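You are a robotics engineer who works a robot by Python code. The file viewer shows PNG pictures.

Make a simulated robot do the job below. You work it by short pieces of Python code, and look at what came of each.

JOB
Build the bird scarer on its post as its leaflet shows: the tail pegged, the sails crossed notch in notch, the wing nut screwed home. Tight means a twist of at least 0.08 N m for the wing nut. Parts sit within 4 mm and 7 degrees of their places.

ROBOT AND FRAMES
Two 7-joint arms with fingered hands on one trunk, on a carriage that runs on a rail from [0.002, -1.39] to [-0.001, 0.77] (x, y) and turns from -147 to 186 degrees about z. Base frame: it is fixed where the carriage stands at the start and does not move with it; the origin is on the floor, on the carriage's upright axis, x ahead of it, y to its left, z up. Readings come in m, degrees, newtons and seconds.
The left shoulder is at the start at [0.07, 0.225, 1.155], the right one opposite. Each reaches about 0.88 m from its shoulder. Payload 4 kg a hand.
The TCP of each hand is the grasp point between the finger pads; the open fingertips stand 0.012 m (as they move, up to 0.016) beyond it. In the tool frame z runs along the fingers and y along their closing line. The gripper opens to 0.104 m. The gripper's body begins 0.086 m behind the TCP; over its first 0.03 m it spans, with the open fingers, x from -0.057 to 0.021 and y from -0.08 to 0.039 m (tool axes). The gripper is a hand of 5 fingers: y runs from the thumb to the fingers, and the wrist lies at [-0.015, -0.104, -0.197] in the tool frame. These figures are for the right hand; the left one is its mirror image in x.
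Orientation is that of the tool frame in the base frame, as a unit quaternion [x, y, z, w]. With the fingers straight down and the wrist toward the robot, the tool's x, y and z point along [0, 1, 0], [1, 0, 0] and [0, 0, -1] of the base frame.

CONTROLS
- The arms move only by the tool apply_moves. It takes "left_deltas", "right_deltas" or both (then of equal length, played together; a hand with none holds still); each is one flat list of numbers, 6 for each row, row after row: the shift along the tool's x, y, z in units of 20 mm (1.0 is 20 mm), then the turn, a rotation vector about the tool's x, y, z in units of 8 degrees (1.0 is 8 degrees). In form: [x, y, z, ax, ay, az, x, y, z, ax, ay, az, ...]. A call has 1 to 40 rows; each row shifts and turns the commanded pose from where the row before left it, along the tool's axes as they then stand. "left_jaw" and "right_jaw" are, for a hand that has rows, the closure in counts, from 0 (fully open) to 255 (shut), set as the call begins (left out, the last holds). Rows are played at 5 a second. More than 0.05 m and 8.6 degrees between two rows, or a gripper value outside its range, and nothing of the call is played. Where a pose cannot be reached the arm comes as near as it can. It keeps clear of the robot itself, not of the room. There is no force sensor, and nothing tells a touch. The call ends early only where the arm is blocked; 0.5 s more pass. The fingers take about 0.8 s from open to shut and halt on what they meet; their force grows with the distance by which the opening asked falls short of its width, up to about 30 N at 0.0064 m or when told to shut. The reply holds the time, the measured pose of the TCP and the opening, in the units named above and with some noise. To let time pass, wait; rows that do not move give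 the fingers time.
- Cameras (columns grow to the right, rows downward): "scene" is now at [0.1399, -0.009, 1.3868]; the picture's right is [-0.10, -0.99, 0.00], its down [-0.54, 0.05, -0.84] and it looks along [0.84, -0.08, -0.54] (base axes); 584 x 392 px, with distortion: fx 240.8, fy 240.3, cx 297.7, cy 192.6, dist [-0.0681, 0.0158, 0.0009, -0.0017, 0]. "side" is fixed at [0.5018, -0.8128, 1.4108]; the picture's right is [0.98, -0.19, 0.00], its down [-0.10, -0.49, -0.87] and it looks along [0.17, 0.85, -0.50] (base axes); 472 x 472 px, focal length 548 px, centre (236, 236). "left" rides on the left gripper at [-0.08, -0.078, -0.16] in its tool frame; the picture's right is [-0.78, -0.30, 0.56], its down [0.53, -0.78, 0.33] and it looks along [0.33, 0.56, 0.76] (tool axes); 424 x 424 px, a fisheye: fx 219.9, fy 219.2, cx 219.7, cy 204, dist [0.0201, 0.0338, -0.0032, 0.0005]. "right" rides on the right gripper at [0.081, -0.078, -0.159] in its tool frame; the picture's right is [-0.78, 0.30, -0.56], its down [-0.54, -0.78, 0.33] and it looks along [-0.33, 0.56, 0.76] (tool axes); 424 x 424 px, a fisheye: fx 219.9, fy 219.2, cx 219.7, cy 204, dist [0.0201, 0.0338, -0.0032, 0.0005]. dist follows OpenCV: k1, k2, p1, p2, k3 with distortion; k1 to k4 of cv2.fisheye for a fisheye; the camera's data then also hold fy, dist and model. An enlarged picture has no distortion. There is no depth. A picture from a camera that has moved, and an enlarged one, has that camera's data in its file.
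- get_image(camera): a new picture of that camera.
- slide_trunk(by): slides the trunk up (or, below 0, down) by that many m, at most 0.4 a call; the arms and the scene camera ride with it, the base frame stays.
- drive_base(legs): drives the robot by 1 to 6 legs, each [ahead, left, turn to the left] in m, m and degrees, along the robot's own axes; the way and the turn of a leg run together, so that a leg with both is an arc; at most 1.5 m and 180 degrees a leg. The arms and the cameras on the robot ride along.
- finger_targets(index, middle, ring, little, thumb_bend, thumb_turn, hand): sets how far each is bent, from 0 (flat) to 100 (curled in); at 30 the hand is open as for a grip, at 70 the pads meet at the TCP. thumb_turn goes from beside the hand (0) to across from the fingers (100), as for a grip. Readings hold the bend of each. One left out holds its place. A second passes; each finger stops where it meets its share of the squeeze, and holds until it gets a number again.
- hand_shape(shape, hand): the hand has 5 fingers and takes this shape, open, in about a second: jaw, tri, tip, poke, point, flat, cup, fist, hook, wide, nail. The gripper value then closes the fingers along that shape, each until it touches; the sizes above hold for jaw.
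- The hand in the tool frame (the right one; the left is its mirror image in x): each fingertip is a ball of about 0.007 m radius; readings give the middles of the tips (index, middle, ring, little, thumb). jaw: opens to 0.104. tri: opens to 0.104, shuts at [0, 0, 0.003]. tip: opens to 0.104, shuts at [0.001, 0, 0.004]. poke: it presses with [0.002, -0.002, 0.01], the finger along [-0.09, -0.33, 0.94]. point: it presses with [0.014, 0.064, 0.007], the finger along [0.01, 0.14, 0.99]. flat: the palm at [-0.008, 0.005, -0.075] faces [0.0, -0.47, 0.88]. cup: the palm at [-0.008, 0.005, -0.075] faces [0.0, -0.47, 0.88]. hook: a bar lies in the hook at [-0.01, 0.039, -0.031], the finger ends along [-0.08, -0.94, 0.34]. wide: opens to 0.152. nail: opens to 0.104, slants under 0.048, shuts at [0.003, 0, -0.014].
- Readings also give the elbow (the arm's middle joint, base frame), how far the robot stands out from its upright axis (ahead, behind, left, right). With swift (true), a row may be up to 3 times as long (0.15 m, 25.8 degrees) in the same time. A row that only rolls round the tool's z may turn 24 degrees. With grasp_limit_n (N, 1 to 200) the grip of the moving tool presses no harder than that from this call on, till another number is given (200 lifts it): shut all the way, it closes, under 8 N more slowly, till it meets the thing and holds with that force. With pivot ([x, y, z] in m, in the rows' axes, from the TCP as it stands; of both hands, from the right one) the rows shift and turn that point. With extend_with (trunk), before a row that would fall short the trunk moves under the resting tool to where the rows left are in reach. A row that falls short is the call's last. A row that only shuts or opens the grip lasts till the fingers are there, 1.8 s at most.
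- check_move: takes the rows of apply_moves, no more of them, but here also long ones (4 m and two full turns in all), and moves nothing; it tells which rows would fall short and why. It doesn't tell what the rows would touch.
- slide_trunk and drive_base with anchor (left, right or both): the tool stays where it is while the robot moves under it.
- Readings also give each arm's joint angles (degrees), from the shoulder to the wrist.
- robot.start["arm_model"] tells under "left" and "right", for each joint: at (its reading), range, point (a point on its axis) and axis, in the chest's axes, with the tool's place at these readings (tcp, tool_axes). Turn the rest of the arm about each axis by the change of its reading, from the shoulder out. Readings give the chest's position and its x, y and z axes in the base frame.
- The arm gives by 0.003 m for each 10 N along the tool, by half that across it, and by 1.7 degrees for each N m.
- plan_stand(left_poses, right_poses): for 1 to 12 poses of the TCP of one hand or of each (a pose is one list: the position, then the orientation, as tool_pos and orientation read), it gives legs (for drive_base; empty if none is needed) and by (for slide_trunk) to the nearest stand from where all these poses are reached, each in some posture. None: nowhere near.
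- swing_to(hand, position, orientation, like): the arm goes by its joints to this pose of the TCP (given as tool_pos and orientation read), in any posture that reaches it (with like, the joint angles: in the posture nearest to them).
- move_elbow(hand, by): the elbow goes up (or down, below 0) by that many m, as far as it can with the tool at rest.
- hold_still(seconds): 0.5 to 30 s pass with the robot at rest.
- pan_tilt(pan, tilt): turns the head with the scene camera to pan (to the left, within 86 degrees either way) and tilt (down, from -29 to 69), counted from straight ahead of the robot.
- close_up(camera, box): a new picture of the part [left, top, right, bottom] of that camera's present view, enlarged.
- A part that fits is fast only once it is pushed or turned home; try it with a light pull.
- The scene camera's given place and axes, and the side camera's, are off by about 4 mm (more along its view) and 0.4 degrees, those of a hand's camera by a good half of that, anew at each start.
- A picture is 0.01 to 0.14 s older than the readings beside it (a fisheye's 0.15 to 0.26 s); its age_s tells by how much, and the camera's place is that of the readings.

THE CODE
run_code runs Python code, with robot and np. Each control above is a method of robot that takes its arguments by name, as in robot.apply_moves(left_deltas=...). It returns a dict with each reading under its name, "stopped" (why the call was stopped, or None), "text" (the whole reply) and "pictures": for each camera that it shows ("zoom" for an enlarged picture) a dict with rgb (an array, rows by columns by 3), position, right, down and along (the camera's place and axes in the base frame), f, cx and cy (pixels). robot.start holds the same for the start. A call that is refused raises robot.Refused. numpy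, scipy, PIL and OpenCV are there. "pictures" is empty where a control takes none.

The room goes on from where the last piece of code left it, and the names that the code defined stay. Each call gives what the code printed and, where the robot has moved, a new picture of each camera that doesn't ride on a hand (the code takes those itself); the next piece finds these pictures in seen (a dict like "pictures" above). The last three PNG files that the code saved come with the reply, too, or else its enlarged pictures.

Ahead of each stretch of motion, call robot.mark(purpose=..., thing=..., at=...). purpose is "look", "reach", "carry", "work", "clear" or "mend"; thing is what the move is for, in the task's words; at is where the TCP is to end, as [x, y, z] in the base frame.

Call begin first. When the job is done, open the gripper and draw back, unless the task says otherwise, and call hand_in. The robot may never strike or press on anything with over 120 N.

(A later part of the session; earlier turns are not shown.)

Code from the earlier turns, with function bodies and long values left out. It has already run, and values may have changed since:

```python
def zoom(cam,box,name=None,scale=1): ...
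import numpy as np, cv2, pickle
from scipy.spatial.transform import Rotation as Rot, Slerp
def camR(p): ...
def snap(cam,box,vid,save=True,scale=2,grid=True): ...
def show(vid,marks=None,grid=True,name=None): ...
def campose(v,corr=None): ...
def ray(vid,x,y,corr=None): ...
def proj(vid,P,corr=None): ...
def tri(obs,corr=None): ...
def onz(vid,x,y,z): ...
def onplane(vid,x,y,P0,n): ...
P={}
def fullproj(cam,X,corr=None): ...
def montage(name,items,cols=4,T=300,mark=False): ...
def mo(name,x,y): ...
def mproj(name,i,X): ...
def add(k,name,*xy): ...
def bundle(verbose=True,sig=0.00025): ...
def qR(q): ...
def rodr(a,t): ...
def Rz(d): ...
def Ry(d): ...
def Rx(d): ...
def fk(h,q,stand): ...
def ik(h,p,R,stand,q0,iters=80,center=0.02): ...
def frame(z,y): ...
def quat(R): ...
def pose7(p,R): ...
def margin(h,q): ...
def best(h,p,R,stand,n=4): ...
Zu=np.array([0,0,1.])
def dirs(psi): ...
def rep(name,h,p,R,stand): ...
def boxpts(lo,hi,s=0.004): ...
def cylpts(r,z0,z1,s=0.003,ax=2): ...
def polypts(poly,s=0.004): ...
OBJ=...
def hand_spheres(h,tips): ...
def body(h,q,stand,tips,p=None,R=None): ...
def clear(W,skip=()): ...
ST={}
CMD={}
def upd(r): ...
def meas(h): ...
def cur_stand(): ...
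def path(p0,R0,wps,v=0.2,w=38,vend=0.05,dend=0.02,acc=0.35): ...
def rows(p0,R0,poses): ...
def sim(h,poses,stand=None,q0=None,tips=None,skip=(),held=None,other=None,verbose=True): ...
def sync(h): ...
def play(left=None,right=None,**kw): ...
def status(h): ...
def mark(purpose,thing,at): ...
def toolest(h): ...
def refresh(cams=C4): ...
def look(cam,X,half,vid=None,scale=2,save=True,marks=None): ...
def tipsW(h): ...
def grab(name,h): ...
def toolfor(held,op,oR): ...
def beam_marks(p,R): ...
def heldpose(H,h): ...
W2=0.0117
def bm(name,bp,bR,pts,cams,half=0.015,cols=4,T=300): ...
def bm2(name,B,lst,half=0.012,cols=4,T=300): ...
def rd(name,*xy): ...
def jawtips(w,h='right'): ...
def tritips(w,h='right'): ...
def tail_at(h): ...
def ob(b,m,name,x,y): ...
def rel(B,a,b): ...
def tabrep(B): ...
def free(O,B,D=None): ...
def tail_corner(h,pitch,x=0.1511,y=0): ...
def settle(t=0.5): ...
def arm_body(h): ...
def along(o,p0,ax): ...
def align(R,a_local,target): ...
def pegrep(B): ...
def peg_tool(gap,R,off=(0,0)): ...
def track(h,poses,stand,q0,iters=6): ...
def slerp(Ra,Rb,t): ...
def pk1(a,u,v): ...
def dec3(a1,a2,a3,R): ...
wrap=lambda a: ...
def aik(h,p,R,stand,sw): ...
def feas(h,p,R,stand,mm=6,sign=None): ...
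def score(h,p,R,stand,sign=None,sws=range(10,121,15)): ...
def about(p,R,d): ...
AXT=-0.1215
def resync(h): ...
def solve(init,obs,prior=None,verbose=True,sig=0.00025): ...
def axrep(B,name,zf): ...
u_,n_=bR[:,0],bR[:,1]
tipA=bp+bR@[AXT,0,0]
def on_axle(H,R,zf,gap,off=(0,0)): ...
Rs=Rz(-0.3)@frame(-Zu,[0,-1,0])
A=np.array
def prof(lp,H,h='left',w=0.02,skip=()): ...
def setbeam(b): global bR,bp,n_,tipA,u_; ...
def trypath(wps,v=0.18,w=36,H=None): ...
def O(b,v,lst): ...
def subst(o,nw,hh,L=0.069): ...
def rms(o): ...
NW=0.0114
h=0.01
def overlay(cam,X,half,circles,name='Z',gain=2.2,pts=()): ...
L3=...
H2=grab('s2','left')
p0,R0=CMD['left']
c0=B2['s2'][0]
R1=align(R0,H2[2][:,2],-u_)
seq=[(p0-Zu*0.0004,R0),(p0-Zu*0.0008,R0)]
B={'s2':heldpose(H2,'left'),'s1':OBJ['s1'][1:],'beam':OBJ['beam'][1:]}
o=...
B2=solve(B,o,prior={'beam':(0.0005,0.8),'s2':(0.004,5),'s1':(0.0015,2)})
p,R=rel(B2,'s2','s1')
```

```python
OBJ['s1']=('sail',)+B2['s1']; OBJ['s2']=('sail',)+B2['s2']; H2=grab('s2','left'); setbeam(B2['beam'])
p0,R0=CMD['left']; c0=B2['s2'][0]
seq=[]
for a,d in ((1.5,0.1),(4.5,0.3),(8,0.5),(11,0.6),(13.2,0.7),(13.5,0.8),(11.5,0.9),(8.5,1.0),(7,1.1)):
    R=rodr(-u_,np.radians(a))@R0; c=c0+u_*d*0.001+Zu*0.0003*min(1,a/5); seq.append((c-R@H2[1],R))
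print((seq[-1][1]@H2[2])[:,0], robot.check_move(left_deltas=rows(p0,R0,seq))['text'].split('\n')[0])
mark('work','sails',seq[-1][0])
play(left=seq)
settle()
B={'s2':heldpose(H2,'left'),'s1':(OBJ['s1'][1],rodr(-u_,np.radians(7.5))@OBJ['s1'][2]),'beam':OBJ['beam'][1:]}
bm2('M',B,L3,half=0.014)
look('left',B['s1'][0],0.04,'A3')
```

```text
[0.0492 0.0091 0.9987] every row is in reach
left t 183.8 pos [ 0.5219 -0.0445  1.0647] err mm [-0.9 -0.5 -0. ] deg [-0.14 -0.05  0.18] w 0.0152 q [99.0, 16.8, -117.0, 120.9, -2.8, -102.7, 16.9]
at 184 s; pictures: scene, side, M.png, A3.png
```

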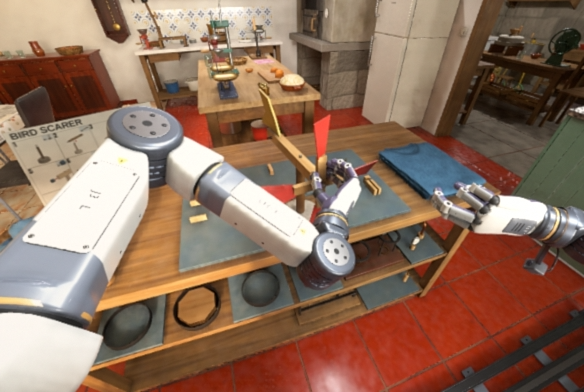

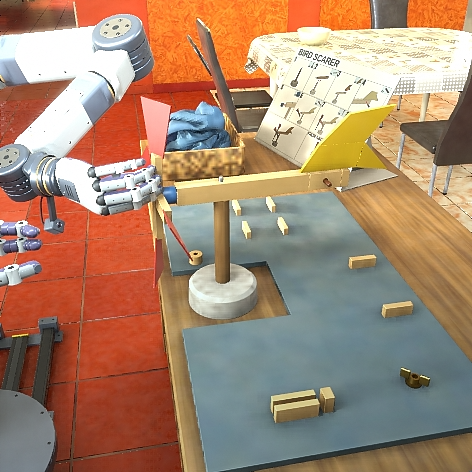

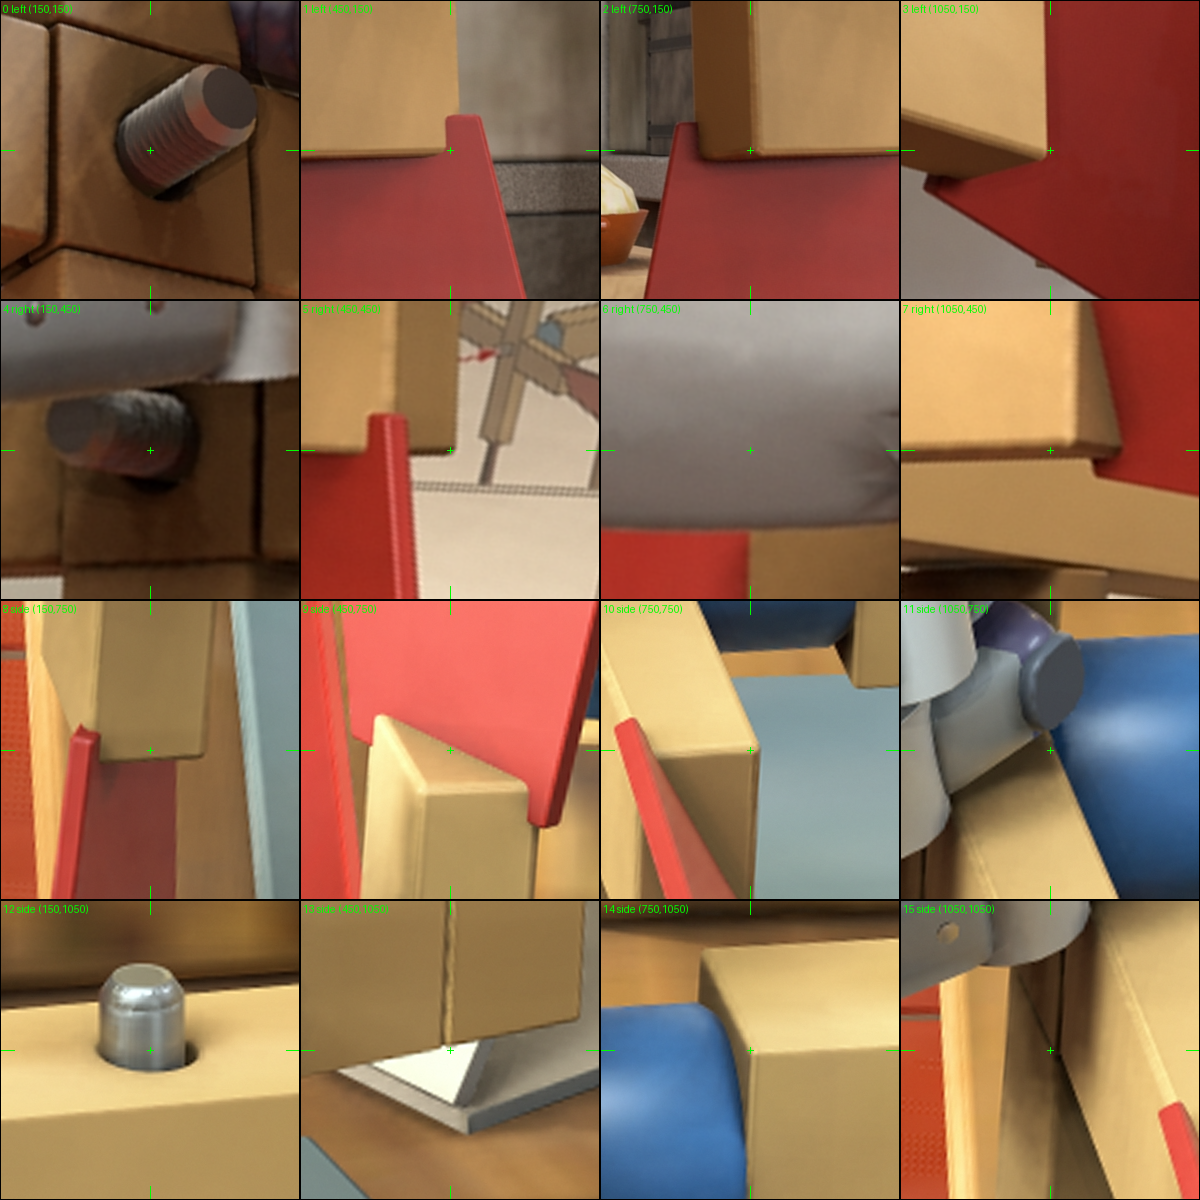

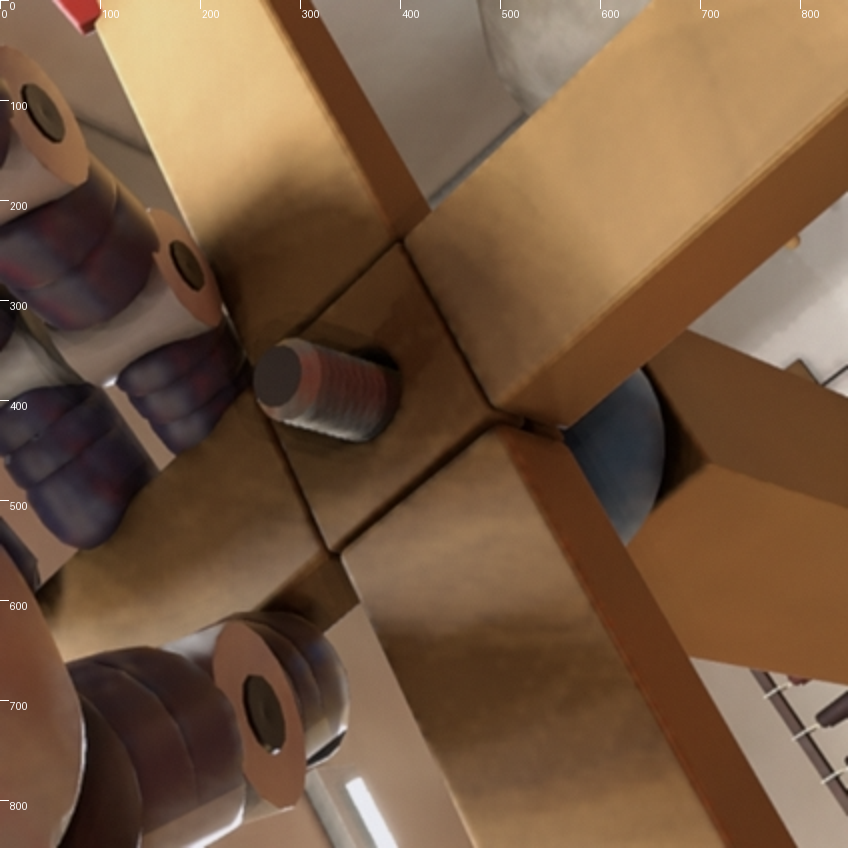

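```python
o=rd('M',(446,153),(758,155),(1047,156),(456,453),(1075,445),(758,749),(148,1051),(446,1044),(751,1051))
o+=[ob('beam',(AXT,0,0),'M',229,100),ob('s2',(-0.069,h,-0.006),'M',701,157),ob('s1',(-0.069,h,-0.006),'M',1121,454),ob('s2',(-0.069,-h,-0.006),'M',204,756),
ob('s2',(0.069,h,0.006),'M',380,714),ob('s2',(0.069,-h,0.006),'M',422,787),ob('s2',(0.069,-h,-0.006),'M',528,786),ob('beam',(-0.075,W2,0.015),'M',702,951),
ob('s2',(-NW,h,0.006),'M',63,246),ob('s2',(-NW,-h,0.006),'M',253,287),ob('s2',(NW,h,0.006),'M',58,24)]
o+=O('s1','A3',[((NW,-h,0.006),341,553),((NW,h,0.006),497,426),((NW,h,-0.006),566,441)])+O('s2','A3',[((-NW,h,-0.006),565,427)])
B2=solve(B,o,prior={'beam':(0.0005,0.8),'s2':(0.004,5),'s1':(0.0015,3)})
axrep(B2,'s2',0.0); axrep(B2,'s1',-0.006)
p,R=rel(B2,'s2','s1'); print(p*1000,np.degrees(np.arctan2(R[1,0],R[0,0])))
OBJ['s1']=('sail',)+B2['s1']; OBJ['s2']=('sail',)+B2['s2']; setbeam(B2['beam'])
print(OBJ['nut'])
look('side',P['nut'],0.03,'A1',marks=[P['nut']]); look('scene',P['nut'],0.05,'A2',marks=[P['nut']]); look('right',P['nut'],0.05,'A4',marks=[P['nut']])
```

```text
res mm [0.98 0.26 0.23 0.22 0.7  0.12 0.18 0.06 0.07 0.08 0.37 0.61 0.51 0.22 1.02 1.13 0.17 0.28 0.42 0.17 0.49 0.33 0.58 0.24]
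 cams {'left': [-0.2, -0.3, 0.4], 'right': [-0.1, 0.7, -0.0], 'side': [0.0, 0.0, -0.0]}
  s2 [ 0.5261 -0.0443  1.0385] ypr [  9.39 -86.47  -2.33] d [ 0.1 -0.6  0.1] [ 0.6  0.7 -0. ] sd [0.26 0.46 0.19] [0.64 0.11 0.16]
  s1 [ 0.5259 -0.0443  1.038 ] ypr [ 98.29  -0.26 -88.54] d [-0.6 -0.1  0.4] [ 0.5 -0.9  0.2] sd [0.45 0.34 0.49] [0.75 0.4  0.21]
  beam [ 0.6284 -0.0306  1.0352] ypr [ 7.66  2.17 -0.11] d [-0.1 -0.3  0.1] [-0.3 -0.   0.3] sd [0.19 0.33 0.22] [0.58 0.08 0.13]
face centre - tip (u,n,z) [18.2   0.08 -0.69] tilt n,z [0.6 1.4]
face centre - tip (u,n,z) [24.    0.13 -1.11] tilt n,z [-0.6 -0.7]
[ 0.0093 -0.4915 -0.2045] -89.67031418309027
('nut', array([ 0.8595, -0.3012,  0.8312]), array([[ 0.848 ,  0.5299,  0.    ],
       [-0.5299,  0.848 ,  0.    ],
       [ 0.    ,  0.    ,  1.    ]]))
at 184 s; pictures: A1.png, A2.png, A4.png
```

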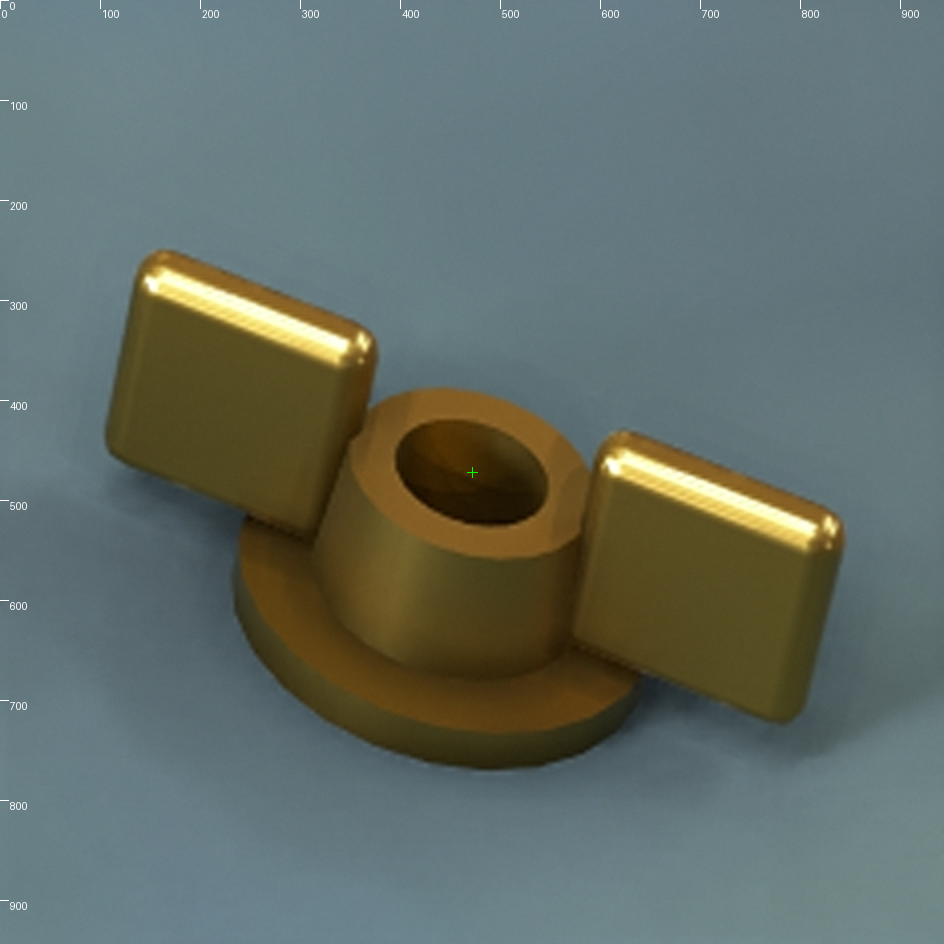

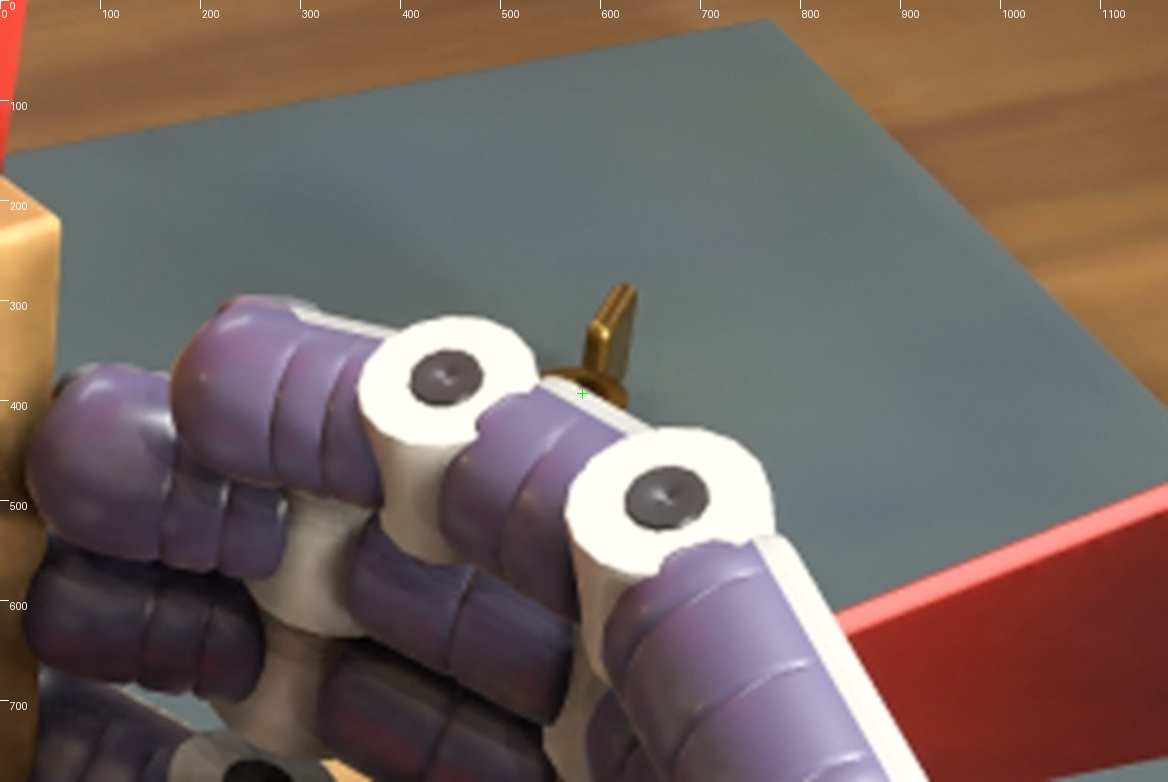

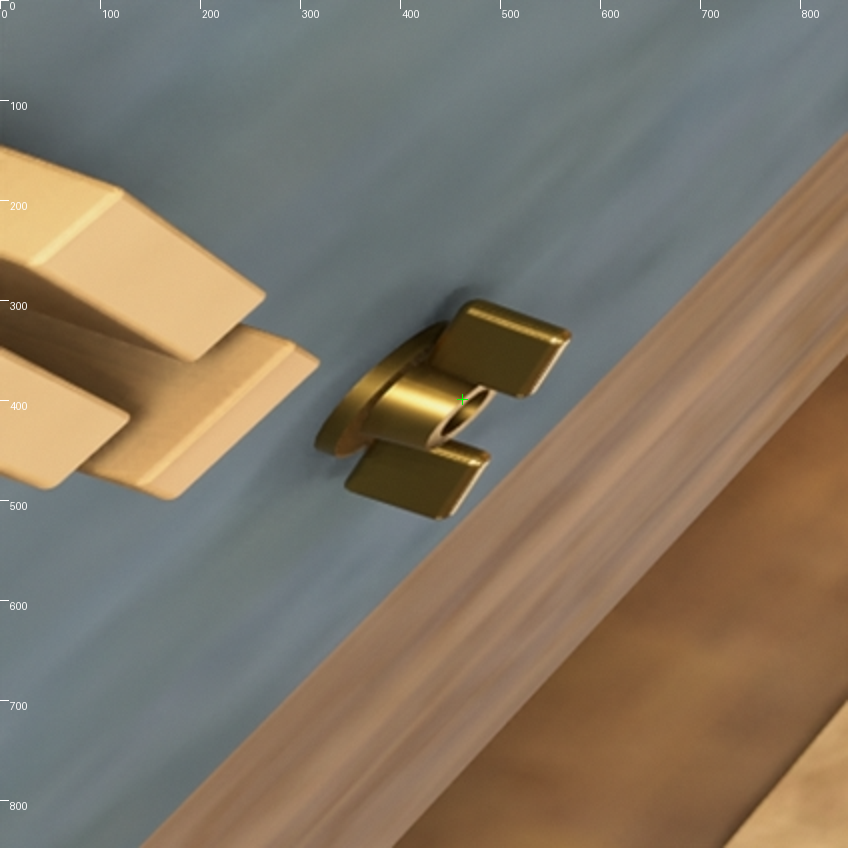

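```python
def Rroll(phi): return rodr(u_,np.radians(phi))@frame(u_,Zu)
pN=tipA-u_*0.008
phis=np.arange(-270,151,15)
def rollrow(stand,sign=-1,sws=range(10,131,20)):
    out=[]
    for ph in phis:
        s=score('right',pN,Rroll(ph),stand,sign=sign,sws=sws); out.append(s)
    return out
def fmt(out): return ''.join('.' if s[0]<3 else str(min(9,int(s[0]//5))) for s in out)
print(' '*24+''.join('|' if p%90==0 else ' ' for p in phis),phis[0],phis[-1])
import time; t0=time.time()
for z in (1.158,1.30):
  for y0,th in [(0.197,-30),(0.2,0),(0.1,-15),(0.1,15),(0.0,0),(0.0,15),(0,32),(-0.1,0),(-0.1,15),(-0.1,32),(-0.22,32),(0.3,0),(0.3,-30),(0.1,-45),(0.2,-60),(0.4,-45)]:
    print('%5.2f %4d %5.2f'%(y0,th,z),' '*7,fmt(rollrow((y0,th,z))),' ',fmt(rollrow((y0,th,z),1)))
print(time.time()-t0)
```

```text
|     |     |     |     |     -270 150
 0.20  -30  1.16         44444444555667777776665544444   43234444555667777776665543234
 0.20    0  1.16         0.......01122233333222110....   0.......01122233333222110....
 0.10  -15  1.16         43332222222233344444444443332   43332222222233344444444443332
 0.10   15  1.16         ...............01111110......   ...............01111110......
 0.00    0  1.16         33222211000011122334444433222   33222211000011122334444433222
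 0.00   15  1.16         22110..........01122222222110   22110..........01122222222110
 0.00   32  1.16         ...................0000......   ...................0000......
-0.10    0  1.16         ..1234433222223345665431..123   ..12344331..123345665431..123
-0.10   15  1.16         21.132210.....112344554321.13   21.132210.....112344554321.13
-0.10   32  1.16         10.11...........0122333310.11   10.11...........0122333310.11
-0.22   32  1.16         0..12432110.0112345544320..12   0..1243211..0112345544320..12
 0.30    0  1.16         ......112334455554433211.....   ......112334455554433211.....
 0.30  -30  1.16         44444456655667766554565544444   31.13456677889999887765531.13
 0.10  -45  1.16         22223345666777776655443222223   22122345666777776655443222122
 0.20  -60  1.16         21222334444444444433333221222   21022334444555444444333221022
 0.40  -45  1.16         6656642.112235544444246666566   0..2589999999999999999730..25
 0.20  -30  1.30         33465556677555687653222233465   7642..1357789999999988887642.
 0.20    0  1.30         22221111223456677765322222221   4322...122345667777776554322.
 0.10  -15  1.30         21134433344556788886543221134   555421..134556788899887655542
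 0.10   15  1.30         1.010.....112345566654321.010   32210.....1123455666655432210
 0.00    0  1.30         1.12233222234456778875431.122   5444421...2344567788766554444
 0.00   15  1.30         1..11110.0112344566765431..11   4333210...1123445667776543332
 0.00   32  1.30         1...........1233455555421....   3321........1233455555543321.
-0.10    0  1.30         ..0124544444556788765421..012   10012432...235678876542110012
-0.10   15  1.30         1.02233222223456678665431.022   22222321..0224566786654322222
-0.10   32  1.30         1..11210...01234566764321..11   11111210...012345667643211111
-0.22   32  1.30         0.02223433233456786553210.022   0.02223211133456786553210.022
 0.30    0  1.30         432222233454345665321..243222   432..0233456788999887655432..
 0.30  -30  1.30         45566667621345655421.11345566   741..1377899999999999998741..
 0.10  -45  1.30         11233445666666665544322111233   33211112466776665554433333211
 0.20  -60  1.30         1122333442233333211....111223   222.02344444443333333322222.0
 0.40  -45  1.30         55555642132223234423244455555   52..1599999988777777888852..1
35.057650566101074
at 184 s; pictures: none, as the robot has not moved
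```

```python
Ln=('line',(-1,0,0.018),(1,0,0.018))
o=O('nut','A1',[((0,0,0.012),472,472),(Ln,180,265),(Ln,345,326),(Ln,635,444),(Ln,810,510),(('circ',0,0.012),490,768),(('circ',0,0.012),330,722),(('circ',0,0.012),600,733),(('circ',0.003,0.012),490,731),(('circ',0.012,0.007),500,558),(('circ',0.012,0.007),440,388)])
o+=O('nut','A4',[((0,0,0.012),463,413)])
B3=solve({'nut':OBJ['nut'][1:]},o,prior={'nut':((0.003,0.003,0.0002),(0.05,0.05,10))})
OBJ['nut']=('nut',)+B3['nut'] if OBJ['nut'][0]=='nut' else None
nutp,nutR=B3['nut']; psi=np.degrees(np.arctan2(nutR[1,0],nutR[0,0]))+90; print('closing heading',psi)
Rn=frame(-Zu,[np.cos(np.radians(psi)),np.sin(np.radians(psi)),0]); pn=nutp+[0,0,0.014]
for y0 in (-0.05,-0.1,-0.15,-0.2,-0.25):
    print(y0,[(th,round(score('right',pn,Rn,(y0,th,1.158))[0]),round(score('right',pn+[0,0,0.06],Rn,(y0,th,1.158))[0])) for th in (20,25,30,35,40,50)])
print(feas('right',pn,Rn,(-0.2,32,1.158)))
# contiguous roll range from here
pr,Rr=CMD['right']
for d in (1,-1):
    seq=[(pN-u_*0.03,Rroll(-90))]+[(pN-u_*0.03,Rroll(-90+d*15*k)) for k in range(1,20)]
    print(d,robot.check_move(right_deltas=rows(pr,Rr,seq))['text'].split('\n')[0][:300])
```

```text
res mm [0.33 0.29 0.49 0.24 0.38 0.17 0.31 0.39 0.19 0.26 0.34 0.12]
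 cams {'right': [-0.2, 1.0, -0.7], 'side': [0.0, -0.0, -0.0]}
  nut [ 0.8593 -0.3     0.8313] ypr [-44.2   0.   -0. ] d [-0.8  0.9  0.1] [ -0.    0.  -12.2] sd [0.22 0.3  0.2 ] [0.05 0.05 0.73]
closing heading 45.79935424048308
-0.05 [(20, -99, -99), (25, -99, -99), (30, 15, 25), (35, 26, 32), (40, 31, 36), (50, 34, 39)]
-0.1 [(20, -99, -99), (25, 15, 25), (30, 29, 35), (35, 36, 41), (40, 40, 45), (50, 44, 48)]
-0.15 [(20, -99, 15), (25, 24, 31), (30, 35, 40), (35, 41, 46), (40, 46, 50), (50, 51, 54)]
-0.2 [(20, -99, 18), (25, 27, 33), (30, 37, 42), (35, 44, 48), (40, 49, 53), (50, 55, 59)]
-0.25 [(20, -99, 14), (25, 26, 32), (30, 37, 42), (35, 45, 49), (40, 50, 54), (50, 57, 61)]
- sw -30..130 best m40 [ 53.  33.  11.  42.  36. -74. -46.] ; + sw 0..130 best m33 [  85.   54. -108.   42.  -51.   42.  139.]
1 right hand would fall short: row 12, 13, 14, 15, 16, 17, 18, 19, 20 (row 12: the arm would meet the other arm; short by 0.0 m and 9.0 degrees; another posture of the arm reaches the last pose; with extend_with the robot looks for a place from which the rows are in reach)
-1 right hand would fall short: row 8, 9, 10, 11, 12, 13, 14, 15, 16, 17, 18, 19 (row 8: the arm would meet the other arm; short by 0.0 m and 8.0 degrees; another posture of the arm reaches the last pose; with extend_with the robot looks for a place from which the rows are in reach)
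at 184 s; pictures: scene, side
```

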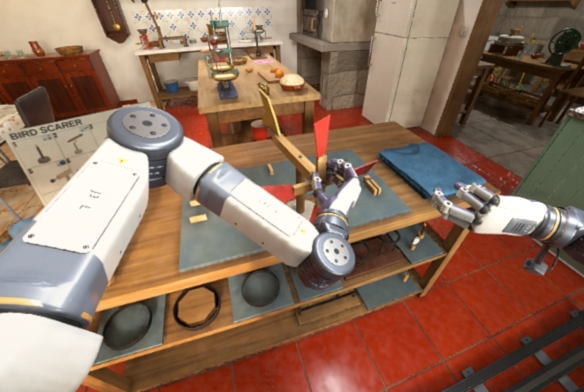

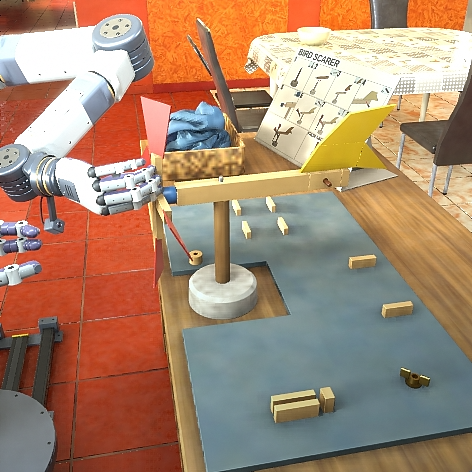

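```python
st=cur_stand()
for sign in (-1,1):
    print('sign',sign)
    for ph in range(-270,151,30):
        s=score('right',pN,Rroll(ph),st,sign=sign,sws=range(20,101,20)); s2_=[a for a in aik('right',pN,Rroll(ph),st,50) if np.sign(a[1][5])==sign and a[0]>-30]
        print(ph,round(s[0]),s[1],s[2].round(0),'| sw50',[a[1].round(0) for a in s2_][:1])
p0,R0=CMD['left']
Rpark=frame(-Zu,[-np.sin(np.radians(10))*0+0.17,-1,0]); ppark=A([0.39,0.45,1.02])
wps=[(p0-u_*0.04,R0),(A([0.455,-0.02,1.10]),slerp(R0,Rpark,0.25)),(A([0.44,0.09,1.13]),slerp(R0,Rpark,0.65)),(A([0.43,0.27,1.09]),slerp(R0,Rpark,0.95)),(ppark,Rpark)]
lp=path(p0,R0,wps,v=0.22,w=40,vend=0.2)
prof(lp,('peg',np.array([0,0,-1.]),np.eye(3)),w=0.04)
print(robot.check_move(left_deltas=rows(p0,R0,lp[:40]))['text'].split('\n')[0])
```

```text
sign -1
-270 25 20 [ 22.   3. -50. 119. -46. -70. 136.] | sw50 [array([ 44.,  16., -70., 119., -36., -87., 156.])]
-240 22 20 [ 28.  -0. -47. 122. -27. -87. 150.] | sw50 [array([ 49.,  14., -66., 122., -12., -96., 175.])]
-210 22 80 [  78.   24.  -84.  122.   26.  -86. -138.] | sw50 [array([  53.,   16.,  -59.,  122.,   13.,  -95., -163.])]
-180 23 60 [  62.   25.  -61.  121.   39.  -79. -138.] | sw50 [array([  54.,   20.,  -52.,  121.,   36.,  -84., -145.])]
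-150 26 40 [  46.   20.  -40.  118.   52.  -75. -137.] | sw50 [array([  52.,   26.,  -48.,  118.,   55.,  -68., -132.])]
-120 30 20 [  33.   10.  -22.  114.   63.  -74. -136.] | sw50 [array([  47.,   30.,  -45.,  114.,   74.,  -50., -125.])]
-90 34 20 [  28.   12.  -21.  110.   81.  -58. -127.] | sw50 [array([  41.,   32.,  -44.,  110.,   96.,  -33., -126.])]
-60 36 40 [  30.   26.  -37.  108.  118.  -25. -132.] | sw50 [array([  36.,   32.,  -46.,  108.,  136.,  -19., -145.])]
-30 37 80 [  59.   39.  -85.  107. -102.  -38.  127.] | sw50 [array([  32.,   30.,  -51.,  107., -147.,  -17.,  158.])]
0 36 60 [ 40.  31. -69. 108. -94. -41. 131.] | sw50 [array([  32.,   28.,  -59.,  108., -100.,  -33.,  133.])]
30 33 20 [ 15.  10. -42. 111. -88. -28. 128.] | sw50 [array([ 35.,  24., -66., 111., -76., -53., 133.])]
60 29 20 [ 18.   7. -48. 115. -64. -49. 127.] | sw50 [array([ 39.,  20., -71., 115., -56., -72., 142.])]
90 25 20 [ 22.   3. -50. 119. -46. -70. 136.] | sw50 [array([ 44.,  16., -70., 119., -36., -87., 156.])]
120 22 20 [ 28.  -0. -47. 122. -27. -87. 150.] | sw50 [array([ 49.,  14., -66., 122., -12., -96., 175.])]
150 22 80 [  78.   24.  -84.  122.   26.  -86. -138.] | sw50 [array([  53.,   16.,  -59.,  122.,   13.,  -95., -163.])]
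sign 1
-270 25 20 [ 22.   3. -50. 119. 134.  70. -44.] | sw50 [array([ 44.,  16., -70., 119., 144.,  87., -24.])]
-240 11 20 [ 28.  -0. -47. 122. 153.  87. -30.] | sw50 [array([ 49.,  14., -66., 122., 168.,  96.,  -5.])]
-210 17 100 [  97.   23. -102.  122. -147.   77.   58.] | sw50 [array([  53.,   16.,  -59.,  122., -167.,   95.,   17.])]
-180 23 80 [  80.   31.  -80.  121. -136.   67.   56.] | sw50 [array([  54.,   20.,  -52.,  121., -144.,   84.,   35.])]
-150 26 20 [  37.    6.  -26.  118. -136.   88.   31.] | sw50 [array([  52.,   26.,  -48.,  118., -125.,   68.,   48.])]
-120 30 20 [  33.   10.  -22.  114. -117.   74.   44.] | sw50 [array([  47.,   30.,  -45.,  114., -106.,   50.,   55.])]
-90 34 20 [ 28.  12. -21. 110. -99.  58.  53.] | sw50 [array([ 41.,  32., -44., 110., -84.,  33.,  54.])]
-60 36 40 [ 30.  26. -37. 108. -62.  25.  48.] | sw50 [array([ 36.,  32., -46., 108., -44.,  19.,  35.])]
-30 37 40 [ 26.  25. -42. 107.  -1.  15.   7.] | sw50 [array([ 32.,  30., -51., 107.,  33.,  17., -22.])]
0 36 40 [ 25.  23. -50. 108.  70.  25. -42.] | sw50 [array([ 32.,  28., -59., 108.,  80.,  33., -47.])]
30 33 20 [ 15.  10. -42. 111.  92.  28. -52.] | sw50 [array([ 35.,  24., -66., 111., 104.,  53., -47.])]
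60 29 20 [ 18.   7. -48. 115. 116.  49. -53.] | sw50 [array([ 39.,  20., -71., 115., 124.,  72., -38.])]
90 25 20 [ 22.   3. -50. 119. 134.  70. -44.] | sw50 [array([ 44.,  16., -70., 119., 144.,  87., -24.])]
120 11 20 [ 28.  -0. -47. 122. 153.  87. -30.] | sw50 [array([ 49.,  14., -66., 122., 168.,  96.,  -5.])]
150 17 100 [  97.   23. -102.  122. -147.   77.   58.] | sw50 [array([  53.,   16.,  -59.,  122., -167.,   95.,   17.])]
0 [ 0.513 -0.046  1.065] [  98.   16. -116.  121.   -3. -104.   15.] el [0.5  0.26 1.19] {'beam': 21, 'spacer': 19, 's1': 3, 's2': 10} {}
1 [ 0.489 -0.049  1.066] [  96.   13. -114.  123.   -3. -108.   14.] el [0.49 0.24 1.19] {'beam': 25, 'spacer': 38, 's1': 23, 's2': 26} {}
2 [ 0.468 -0.044  1.075] [  95.   13. -107.  126.    2. -111.   13.] el [0.49 0.24 1.18] {'beam': 40, 'spacer': 57, 's1': 45, 's2': 43} {}
3 [ 0.461 -0.035  1.086] [  95.   15. -100.  128.   10. -111.   13.] el [0.5  0.25 1.18] {'beam': 49, 's1': 55, 's2': 49} {}
4 [ 0.457 -0.025  1.096] [  95.   18.  -93.  130.   18. -110.   14.] el [0.5  0.26 1.18] {'beam': 57, 's2': 51} {}
5 [ 0.453 -0.012  1.104] [  95.   20.  -86.  132.   26. -110.   16.] el [0.5  0.28 1.18] {'s2': 50} {}
6 [0.449 0.005 1.113] [  95.   24.  -79.  134.   36. -109.   18.] el [0.51 0.3  1.19] {'s2': 48} {}
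7 [0.446 0.025 1.12 ] [  96.   28.  -73.  135.   46. -107.   20.] el [0.51 0.33 1.19] {'s2': 51} {}
8 [0.444 0.048 1.126] [  96.   34.  -68.  136.   55. -104.   22.] el [0.51 0.36 1.19] {'s2': 57} {}
9 [0.441 0.075 1.129] [  96.   40.  -63.  137.   65. -100.   23.] el [0.51 0.4  1.19] {} {}
10 [0.439 0.108 1.129] [ 95.  48. -58. 138.  75. -96.  23.] el [0.5  0.45 1.19] {} {}
11 [0.437 0.144 1.123] [ 92.  58. -53. 139.  85. -91.  20.] el [0.48 0.5  1.18] {} {}
12 [0.435 0.185 1.113] [ 88.  70. -49. 139.  95. -85.  15.] el [0.45 0.56 1.16] {} {}
13 [0.433 0.226 1.102] [ 82.  83. -46. 139. 104. -78.   6.] el [0.39 0.62 1.16] {} {}
14 [0.43  0.268 1.091] [ 79.  96. -47. 139. 113. -72.  -5.] el [0.33 0.66 1.17] {} {}
15 [0.425 0.308 1.078] [ 78. 108. -51. 138. 121. -68. -17.] el [0.26 0.68 1.19] {} {}
16 [0.418 0.348 1.064] [ 79. 118. -58. 138. 126. -67. -29.] el [0.21 0.69 1.19] {} {}
17 [0.409 0.387 1.049] [ 82. 126. -65. 137. 129. -69. -39.] el [0.16 0.7  1.19] {} {}
18 [0.399 0.42  1.034] [ 85. 132. -71. 135. 130. -72. -47.] el [0.13 0.69 1.18] {} {}
19 [0.393 0.441 1.024] [ 87. 135. -75. 134. 129. -74. -52.] el [0.11 0.69 1.17] {} {}
20 [0.39 0.45 1.02] [ 88. 136. -76. 133. 129. -75. -54.] el [0.1  0.69 1.17] {} {}
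every row is in reach
at 184 s; pictures: scene, side
```

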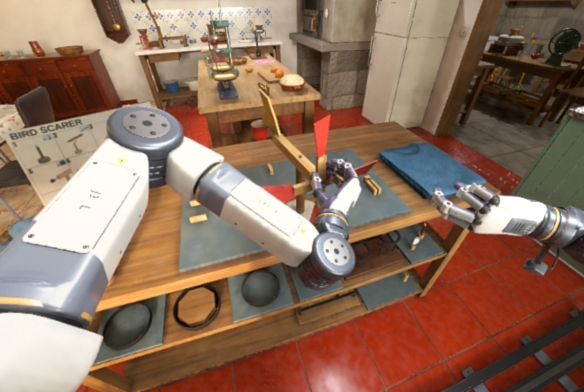

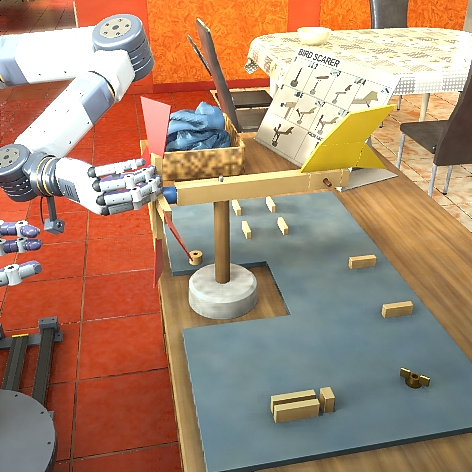

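```python
qn=list(map(float,Rot.from_matrix(Rn).as_quat()))
r=robot.plan_stand(right_poses=[list(map(float,pn))+qn,list(map(float,pn+[0,0,0.08]))+qn]); print(r['text']); print({k:v for k,v in r.items() if k not in('text','pictures')})
Rpark=frame(-Zu,[0.13,-1,0]); ppark=A([0.60,0.27,1.08])
wps=[(p0-u_*0.04,R0),(A([0.46,-0.015,1.11]),slerp(R0,Rpark,0.3)),(A([0.47,0.09,1.15]),slerp(R0,Rpark,0.7)),(A([0.54,0.21,1.13]),slerp(R0,Rpark,0.95)),(ppark,Rpark)]
lp=path(p0,R0,wps,v=0.22,w=40,vend=0.2)
prof(lp,('peg',np.array([0,0,-1.]),np.eye(3)),w=0.04)
print(robot.check_move(left_deltas=rows(p0,R0,lp[:40]))['text'].split('\n')[0])
```

```text
legs: [[0.2412, -0.4117, 0.0], [0.0, 0.0, 90.0]]
by: -0.1
{'stopped': None, 'legs': [[0.2412, -0.4117, 0.0], [0.0, 0.0, 90.0]], 'by': -0.1}
0 [ 0.512 -0.046  1.065] [  98.   16. -116.  121.   -3. -104.   15.] el [0.5  0.26 1.19] {'beam': 21, 'spacer': 19, 's1': 3, 's2': 10} {}
1 [ 0.488 -0.049  1.066] [  96.   13. -114.  123.   -3. -108.   14.] el [0.49 0.24 1.19] {'beam': 26, 'spacer': 39, 's1': 24, 's2': 27} {}
2 [ 0.47  -0.044  1.077] [  96.   14. -107.  126.    3. -110.   13.] el [0.49 0.24 1.18] {'beam': 39, 'spacer': 56, 's1': 44, 's2': 42} {}
3 [ 0.464 -0.035  1.089] [  95.   16.  -99.  128.   11. -110.   13.] el [0.5  0.25 1.18] {'beam': 48, 's1': 54, 's2': 46} {}
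4 [ 0.461 -0.026  1.1  ] [  95.   19.  -92.  130.   19. -109.   14.] el [0.5  0.27 1.19] {'beam': 57, 's2': 47} {}
5 [ 0.46  -0.015  1.11 ] [  96.   22.  -85.  131.   28. -107.   15.] el [0.51 0.29 1.19] {'s2': 43} {}
6 [0.46  0.001 1.121] [  96.   26.  -79.  132.   38. -105.   16.] el [0.51 0.31 1.2 ] {'s2': 36} {}
7 [0.462 0.019 1.132] [  97.   30.  -73.  132.   48. -102.   17.] el [0.51 0.34 1.2 ] {'s2': 33} {}
8 [0.464 0.041 1.141] [ 97.  36. -67. 131.  58. -99.  17.] el [0.51 0.37 1.2 ] {'s2': 33} {}
9 [0.467 0.065 1.148] [ 97.  42. -63. 130.  68. -96.  17.] el [0.51 0.41 1.2 ] {'s2': 42} {}
10 [0.471 0.093 1.15 ] [ 96.  48. -59. 129.  77. -93.  15.] el [0.5  0.45 1.19] {} {}
11 [0.483 0.125 1.147] [ 94.  56. -56. 127.  86. -89.  10.] el [0.49 0.49 1.18] {} {}
12 [0.505 0.161 1.142] [ 90.  64. -53. 122.  95. -86.   3.] el [0.47 0.53 1.17] {} {}
13 [0.529 0.196 1.134] [ 87.  70. -52. 116. 102. -84.  -5.] el [0.45 0.56 1.16] {} {}
14 [0.555 0.228 1.121] [ 83.  75. -52. 111. 107. -83. -14.] el [0.43 0.58 1.16] {} {}
15 [0.579 0.252 1.101] [ 80.  77. -53. 106. 109. -82. -21.] el [0.42 0.59 1.15] {} {}
16 [0.594 0.265 1.086] [ 78.  79. -54. 104. 110. -81. -25.] el [0.41 0.6  1.15] {} {}
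17 [0.6  0.27 1.08] [ 77.  79. -54. 103. 110. -80. -27.] el [0.41 0.6  1.15] {} {}
every row is in reach
at 184 s; pictures: scene, side
```

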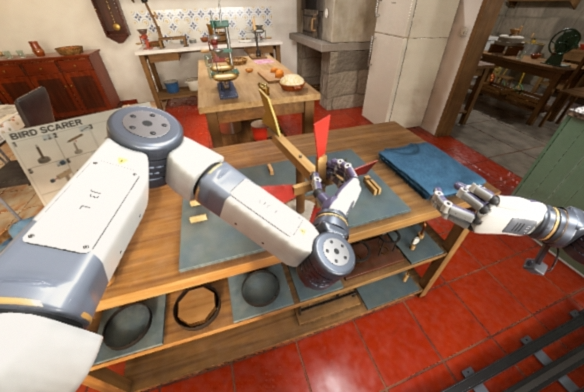

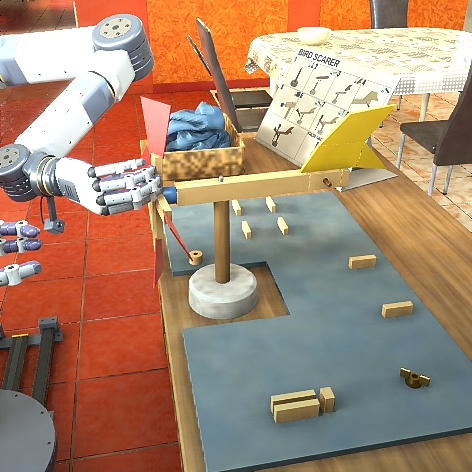

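```python
st=cur_stand(); stP=(-0.13,34.0,st[2])
def xfer(p,R,sa,sb):
    Rr=Rz(sb[1]-sa[1]); return Rr@(np.array(p)-[0,sa[0],sa[2]])+[0,sb[0],sb[2]],Rr@R
Rpark=frame(-Zu,[np.cos(np.radians(-50)),np.sin(np.radians(-50)),0]); ppark=A([0.53,0.53,1.10])
wps=[(p0-u_*0.04,R0),(A([0.455,-0.015,1.11]),slerp(R0,Rs,0.3)),(A([0.465,0.09,1.15]),slerp(R0,Rs,0.7)),(A([0.54,0.28,1.14]),Rz(12)@slerp(R0,Rs,0.97)),(ppark,Rpark)]
lp=path(p0,R0,wps,v=0.25,w=40,vend=0.25)
ql=sim('left',lp,tips=jawtips(0.04,'left'))
print(robot.check_move(left_deltas=rows(p0,R0,lp[:40]))['text'].split('\n')[0])
# right pre-grasp
ppre=pn+A([-0.075,-0.01,0.13])
for sg in (1,-1): print(sg,score('right',ppre,Rn,stP,sign=sg),score('right',pn,Rn,stP,sign=sg))
pr2,Rr2=xfer(ppre,Rn,stP,st); print(pr2)
pr,Rr=CMD['right']
rp=path(pr,Rr,[(pr2,Rr2)],v=0.22,w=40,vend=0.2)
qr=sim('right',rp,tips=tritips(0.04))
print(robot.check_move(right_deltas=rows(pr,Rr,rp[:40]))['text'].split('\n')[0])
for sw in range(20,141,15):
    for a in aik('right',ppre,Rn,stP,sw):
        if a[0]>0: print(sw,round(a[0]),a[1].round(0),a[2].round(2))
for s in [(st[0]+(stP[0]-st[0])*t,st[1],st[2]) for t in np.linspace(0,1,5)]+[(stP[0],st[1]+(stP[1]-st[1])*t,st[2]) for t in np.linspace(0.2,1,5)]:
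    print(np.round(s,2),[{k:round(v[0]*1000) for k,v in clear(body(hh,q,s,jawtips(0.04,hh))).items() if v[0]<0.15} for hh,q in(('left',ql),('right',qr))])
```

```text
left 22 rows; ik err 0.0000 margin (np.float64(4.472951243059683), 2, array([  96.,   13., -108.,  126.,    2., -111.,   13.])) end q [ 85. 122. -63. 107. 118. -79. -30.] elbow [0.186 0.696 1.18 ]
  clear: {'beam': (21, 0, 23), 'spacer': (19, 0, 23), 's1': (3, 0, 23), 's2': (10, 0, 23)}
every row is in reach
1 (np.float64(25.49292247932118), 115, array([-32.5026, 108.6765,  14.1174,  73.9659, -48.9006,  43.171 , 146.5071]), 8) (np.float64(38.41210002856394), 100, array([ 75.8005,  62.6686, -90.2124,  40.4121, -57.066 ,  48.3291, 132.1193]), 8)
-1 (np.float64(55.19052082174805), 85, array([ 78.8538,  81.8025, -73.9493,  73.9659, 100.8435, -59.8095, -23.2038]), 8) (np.float64(38.41210002856394), 25, array([ 48.4609,  45.0319,   3.9977,  40.4121,  52.2356, -73.3242, -49.0725]), 8)
[ 0.1776 -0.5875  0.9753]
right 20 rows; ik err 0.0000 margin (np.float64(9.258426108509866), 18, array([-36., 138., -24.,  76.,  31.,  36.,  96.])) end q [-37. 138. -24.  74.  30.  38.  99.] elbow [-0.031 -0.317  1.342]
  clear: {}
every row is in reach
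20 18 [ 39.  47.  19.  74.  50. -97. -33.] [ 0.46 -0.4   0.99]
20 18 [  39.   47.   19.   74. -130.   97.  147.] [ 0.46 -0.4   0.99]
35 25 [ 36.  56.   9.  74.  62. -90. -28.] [ 0.45 -0.44  1.02]
35 20 [  36.   56.    9.   74. -118.   90.  152.] [ 0.45 -0.44  1.02]
50 34 [ 35.  65.  -2.  74.  73. -81. -24.] [ 0.44 -0.48  1.05]
50 16 [  35.   65.   -2.   74. -107.   81.  156.] [ 0.44 -0.48  1.05]
65 43 [ 39.  73. -19.  74.  85. -72. -23.] [ 0.43 -0.5   1.09]
65 15 [ 39.  73. -19.  74. -95.  72. 157.] [ 0.43 -0.5   1.09]
80 52 [ 62.  80. -53.  74.  97. -63. -23.] [ 0.43 -0.51  1.13]
80 15 [ 62.  80. -53.  74. -83.  63. 157.] [ 0.43 -0.51  1.13]
95 26 [ 118.   81. -121.   74.  110.  -54.  -25.] [ 0.43 -0.52  1.18]
95 17 [ 118.   81. -121.   74.  -70.   54.  155.] [ 0.43 -0.52  1.18]
95 4 [-62.  99.  59.  74. 110. -54. -25.] [ 0.43 -0.52  1.18]
95 4 [-62.  99.  59.  74. -70.  54. 155.] [ 0.43 -0.52  1.18]
110 31 [-35. 106.  21.  74. 125. -46. -31.] [ 0.43 -0.51  1.23]
110 23 [-35. 106.  21.  74. -55.  46. 149.] [ 0.43 -0.51  1.23]
125 20 [-30. 114.   4.  74. 144. -39. -40.] [ 0.43 -0.48  1.27]
125 32 [-30. 114.   4.  74. -36.  39. 140.] [ 0.43 -0.48  1.27]
140 24 [-31. 123.  -8.  74. -13.  35. 126.] [ 0.44 -0.45  1.3 ]
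[  0.2  -30.32   1.16] [{'room': 98}, {}]
[  0.12 -30.32   1.16] [{'room': 128}, {}]
[  0.03 -30.32   1.16] [{}, {}]
[ -0.05 -30.32   1.16] [{'s1': 146}, {}]
[ -0.13 -30.32   1.16] [{'s1': 74}, {}]
[ -0.13 -17.46   1.16] [{}, {}]
[-0.13 -4.59  1.16] [{}, {'room': 133}]
[-0.13  8.27  1.16] [{}, {'room': 133}]
[-0.13 21.14  1.16] [{}, {'room': 133}]
[-0.13 34.    1.16] [{}, {'nut': 120, 'room': 133}]
at 184 s; pictures: scene, side
```

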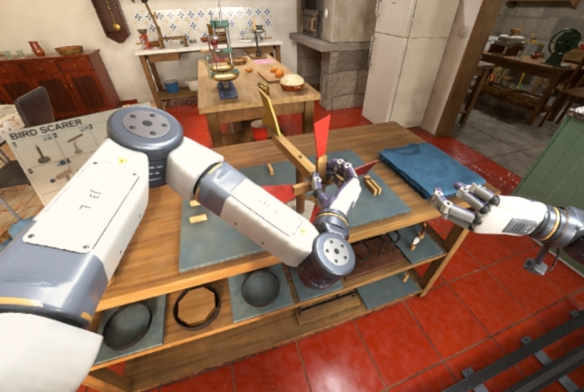

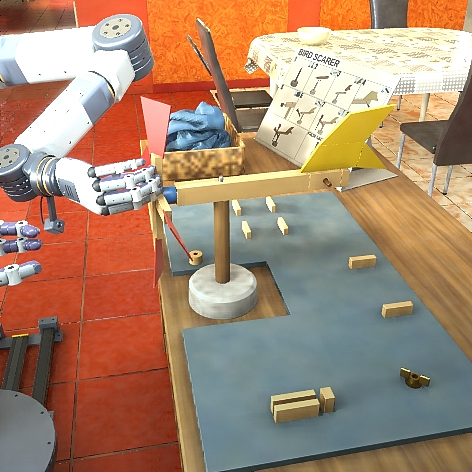

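```python
p0,R0=CMD['left']
Rpark=frame(-Zu,[np.cos(np.radians(-55)),np.sin(np.radians(-55)),0]); ppark=A([0.53,0.55,1.11])
wps=[(p0-u_*0.04,R0),(A([0.457,-0.018,1.11]),slerp(R0,Rs,0.33)),(A([0.465,0.09,1.15]),slerp(R0,Rs,0.72)),(A([0.54,0.28,1.14]),Rz(12)@slerp(R0,Rs,0.97)),(ppark,Rpark)]
lp=path(p0,R0,wps,v=0.25,w=40,vend=0.25)
ql=sim('left',lp,tips=jawtips(0.04,'left'))
t=robot.check_move(left_deltas=rows(p0,R0,lp[:40]))['text'].split('\n')[0]; assert 'every row' in t,t
mark('clear','sail 2',ppark)
play(left=[CMD['left']],left_jaw=150)
print(tipsW('left'))
play(left=lp)
settle()
B={'s2':OBJ['s2'][1:],'s1':OBJ['s1'][1:],'beam':OBJ['beam'][1:]}
L4=[('scene','s2',(0.069,h,0.006)),('scene','s2',(-0.069,h,0.006)),('scene','s1',(0.069,-h,0.006)),('scene','s1',(-0.069,-h,-0.006)),
('right','beam',(AXT,0,0)),('right','s2',(-0.069,-h,-0.006)),('right','s2',(0.069,-h,-0.006)),('right','s1',(-0.069,h,0.006)),
('side','s2',(-0.069,-h,0)),('side','s2',(0.069,0,0)),('side','s1',(-0.069,-h,-0.006)),('side','beam',(AXT+0.004,0,0)),
('scene','beam',(AXT,0,0)),('side','beam',(0.21,-W2,-0.015)),('side','beam',(-0.075,-W2,0.015)),('side','s1',(-NW,-h,0))]
bm2('M',B,L4,half=0.014)
look('side',B['s1'][0],0.05,'A1')
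pr,Rr=CMD['right']
for d in (1,-1):
    seq=[(pN-u_*0.03,Rroll(-90))]+[(pN-u_*0.03,Rroll(-90+d*15*k)) for k in range(1,20)]
    print(d,robot.check_move(right_deltas=rows(pr,Rr,seq))['text'].split('\n')[0][:300])
```

```text
left 23 rows; ik err 0.0000 margin (np.float64(4.772012582365107), 2, array([  96.,   13., -108.,  125.,    2., -110.,   13.])) end q [ 85. 120. -62. 102. 121. -84. -37.] elbow [0.193 0.696 1.179]
  clear: {'beam': (21, 0, 23), 'spacer': (19, 0, 23), 's1': (3, 0, 23), 's2': (10, 0, 23)}
left t 185.6 pos [ 0.5223 -0.0446  1.0644] err mm [-0.5 -0.6 -0.3] deg [-0.06 -0.04  0.11] w 0.0435 q [98.9, 16.8, -117.0, 120.9, -2.8, -102.7, 16.9]
[[ 0.5306 -0.0722  1.0565]
 [ 0.5283 -0.073   1.0739]
 [ 0.5223 -0.0756  1.0897]
 [ 0.5088 -0.0805  1.103 ]
 [ 0.5227 -0.0145  1.0676]]
left t 190.6 pos [0.5292 0.5523 1.1114] err mm [-0.8  2.3  1.4] deg [-0.18 -0.18 -0.31] w 0.0435 q [80.1, 121.9, -59.8, 101.5, 124.1, -81.5, -39.5]
1 right hand would fall short: row 17, 18, 19, 20 (row 17: the arm would meet the robot's body; short by 0.0 m and 8.0 degrees; another posture of the arm reaches the last pose; with extend_with the robot looks for a place from which the rows are in reach)
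-1 right hand would fall short: row 16, 17, 18, 19, 20 (row 16: joint 3, 6 at its end (1 is at the shoulder); short by 0.002 m and 17.0 degrees; another posture of the arm reaches the last pose; with extend_with the robot looks for a place from which the rows are in reach)
at 191 s; pictures: scene, side, M.png, A1.png
```

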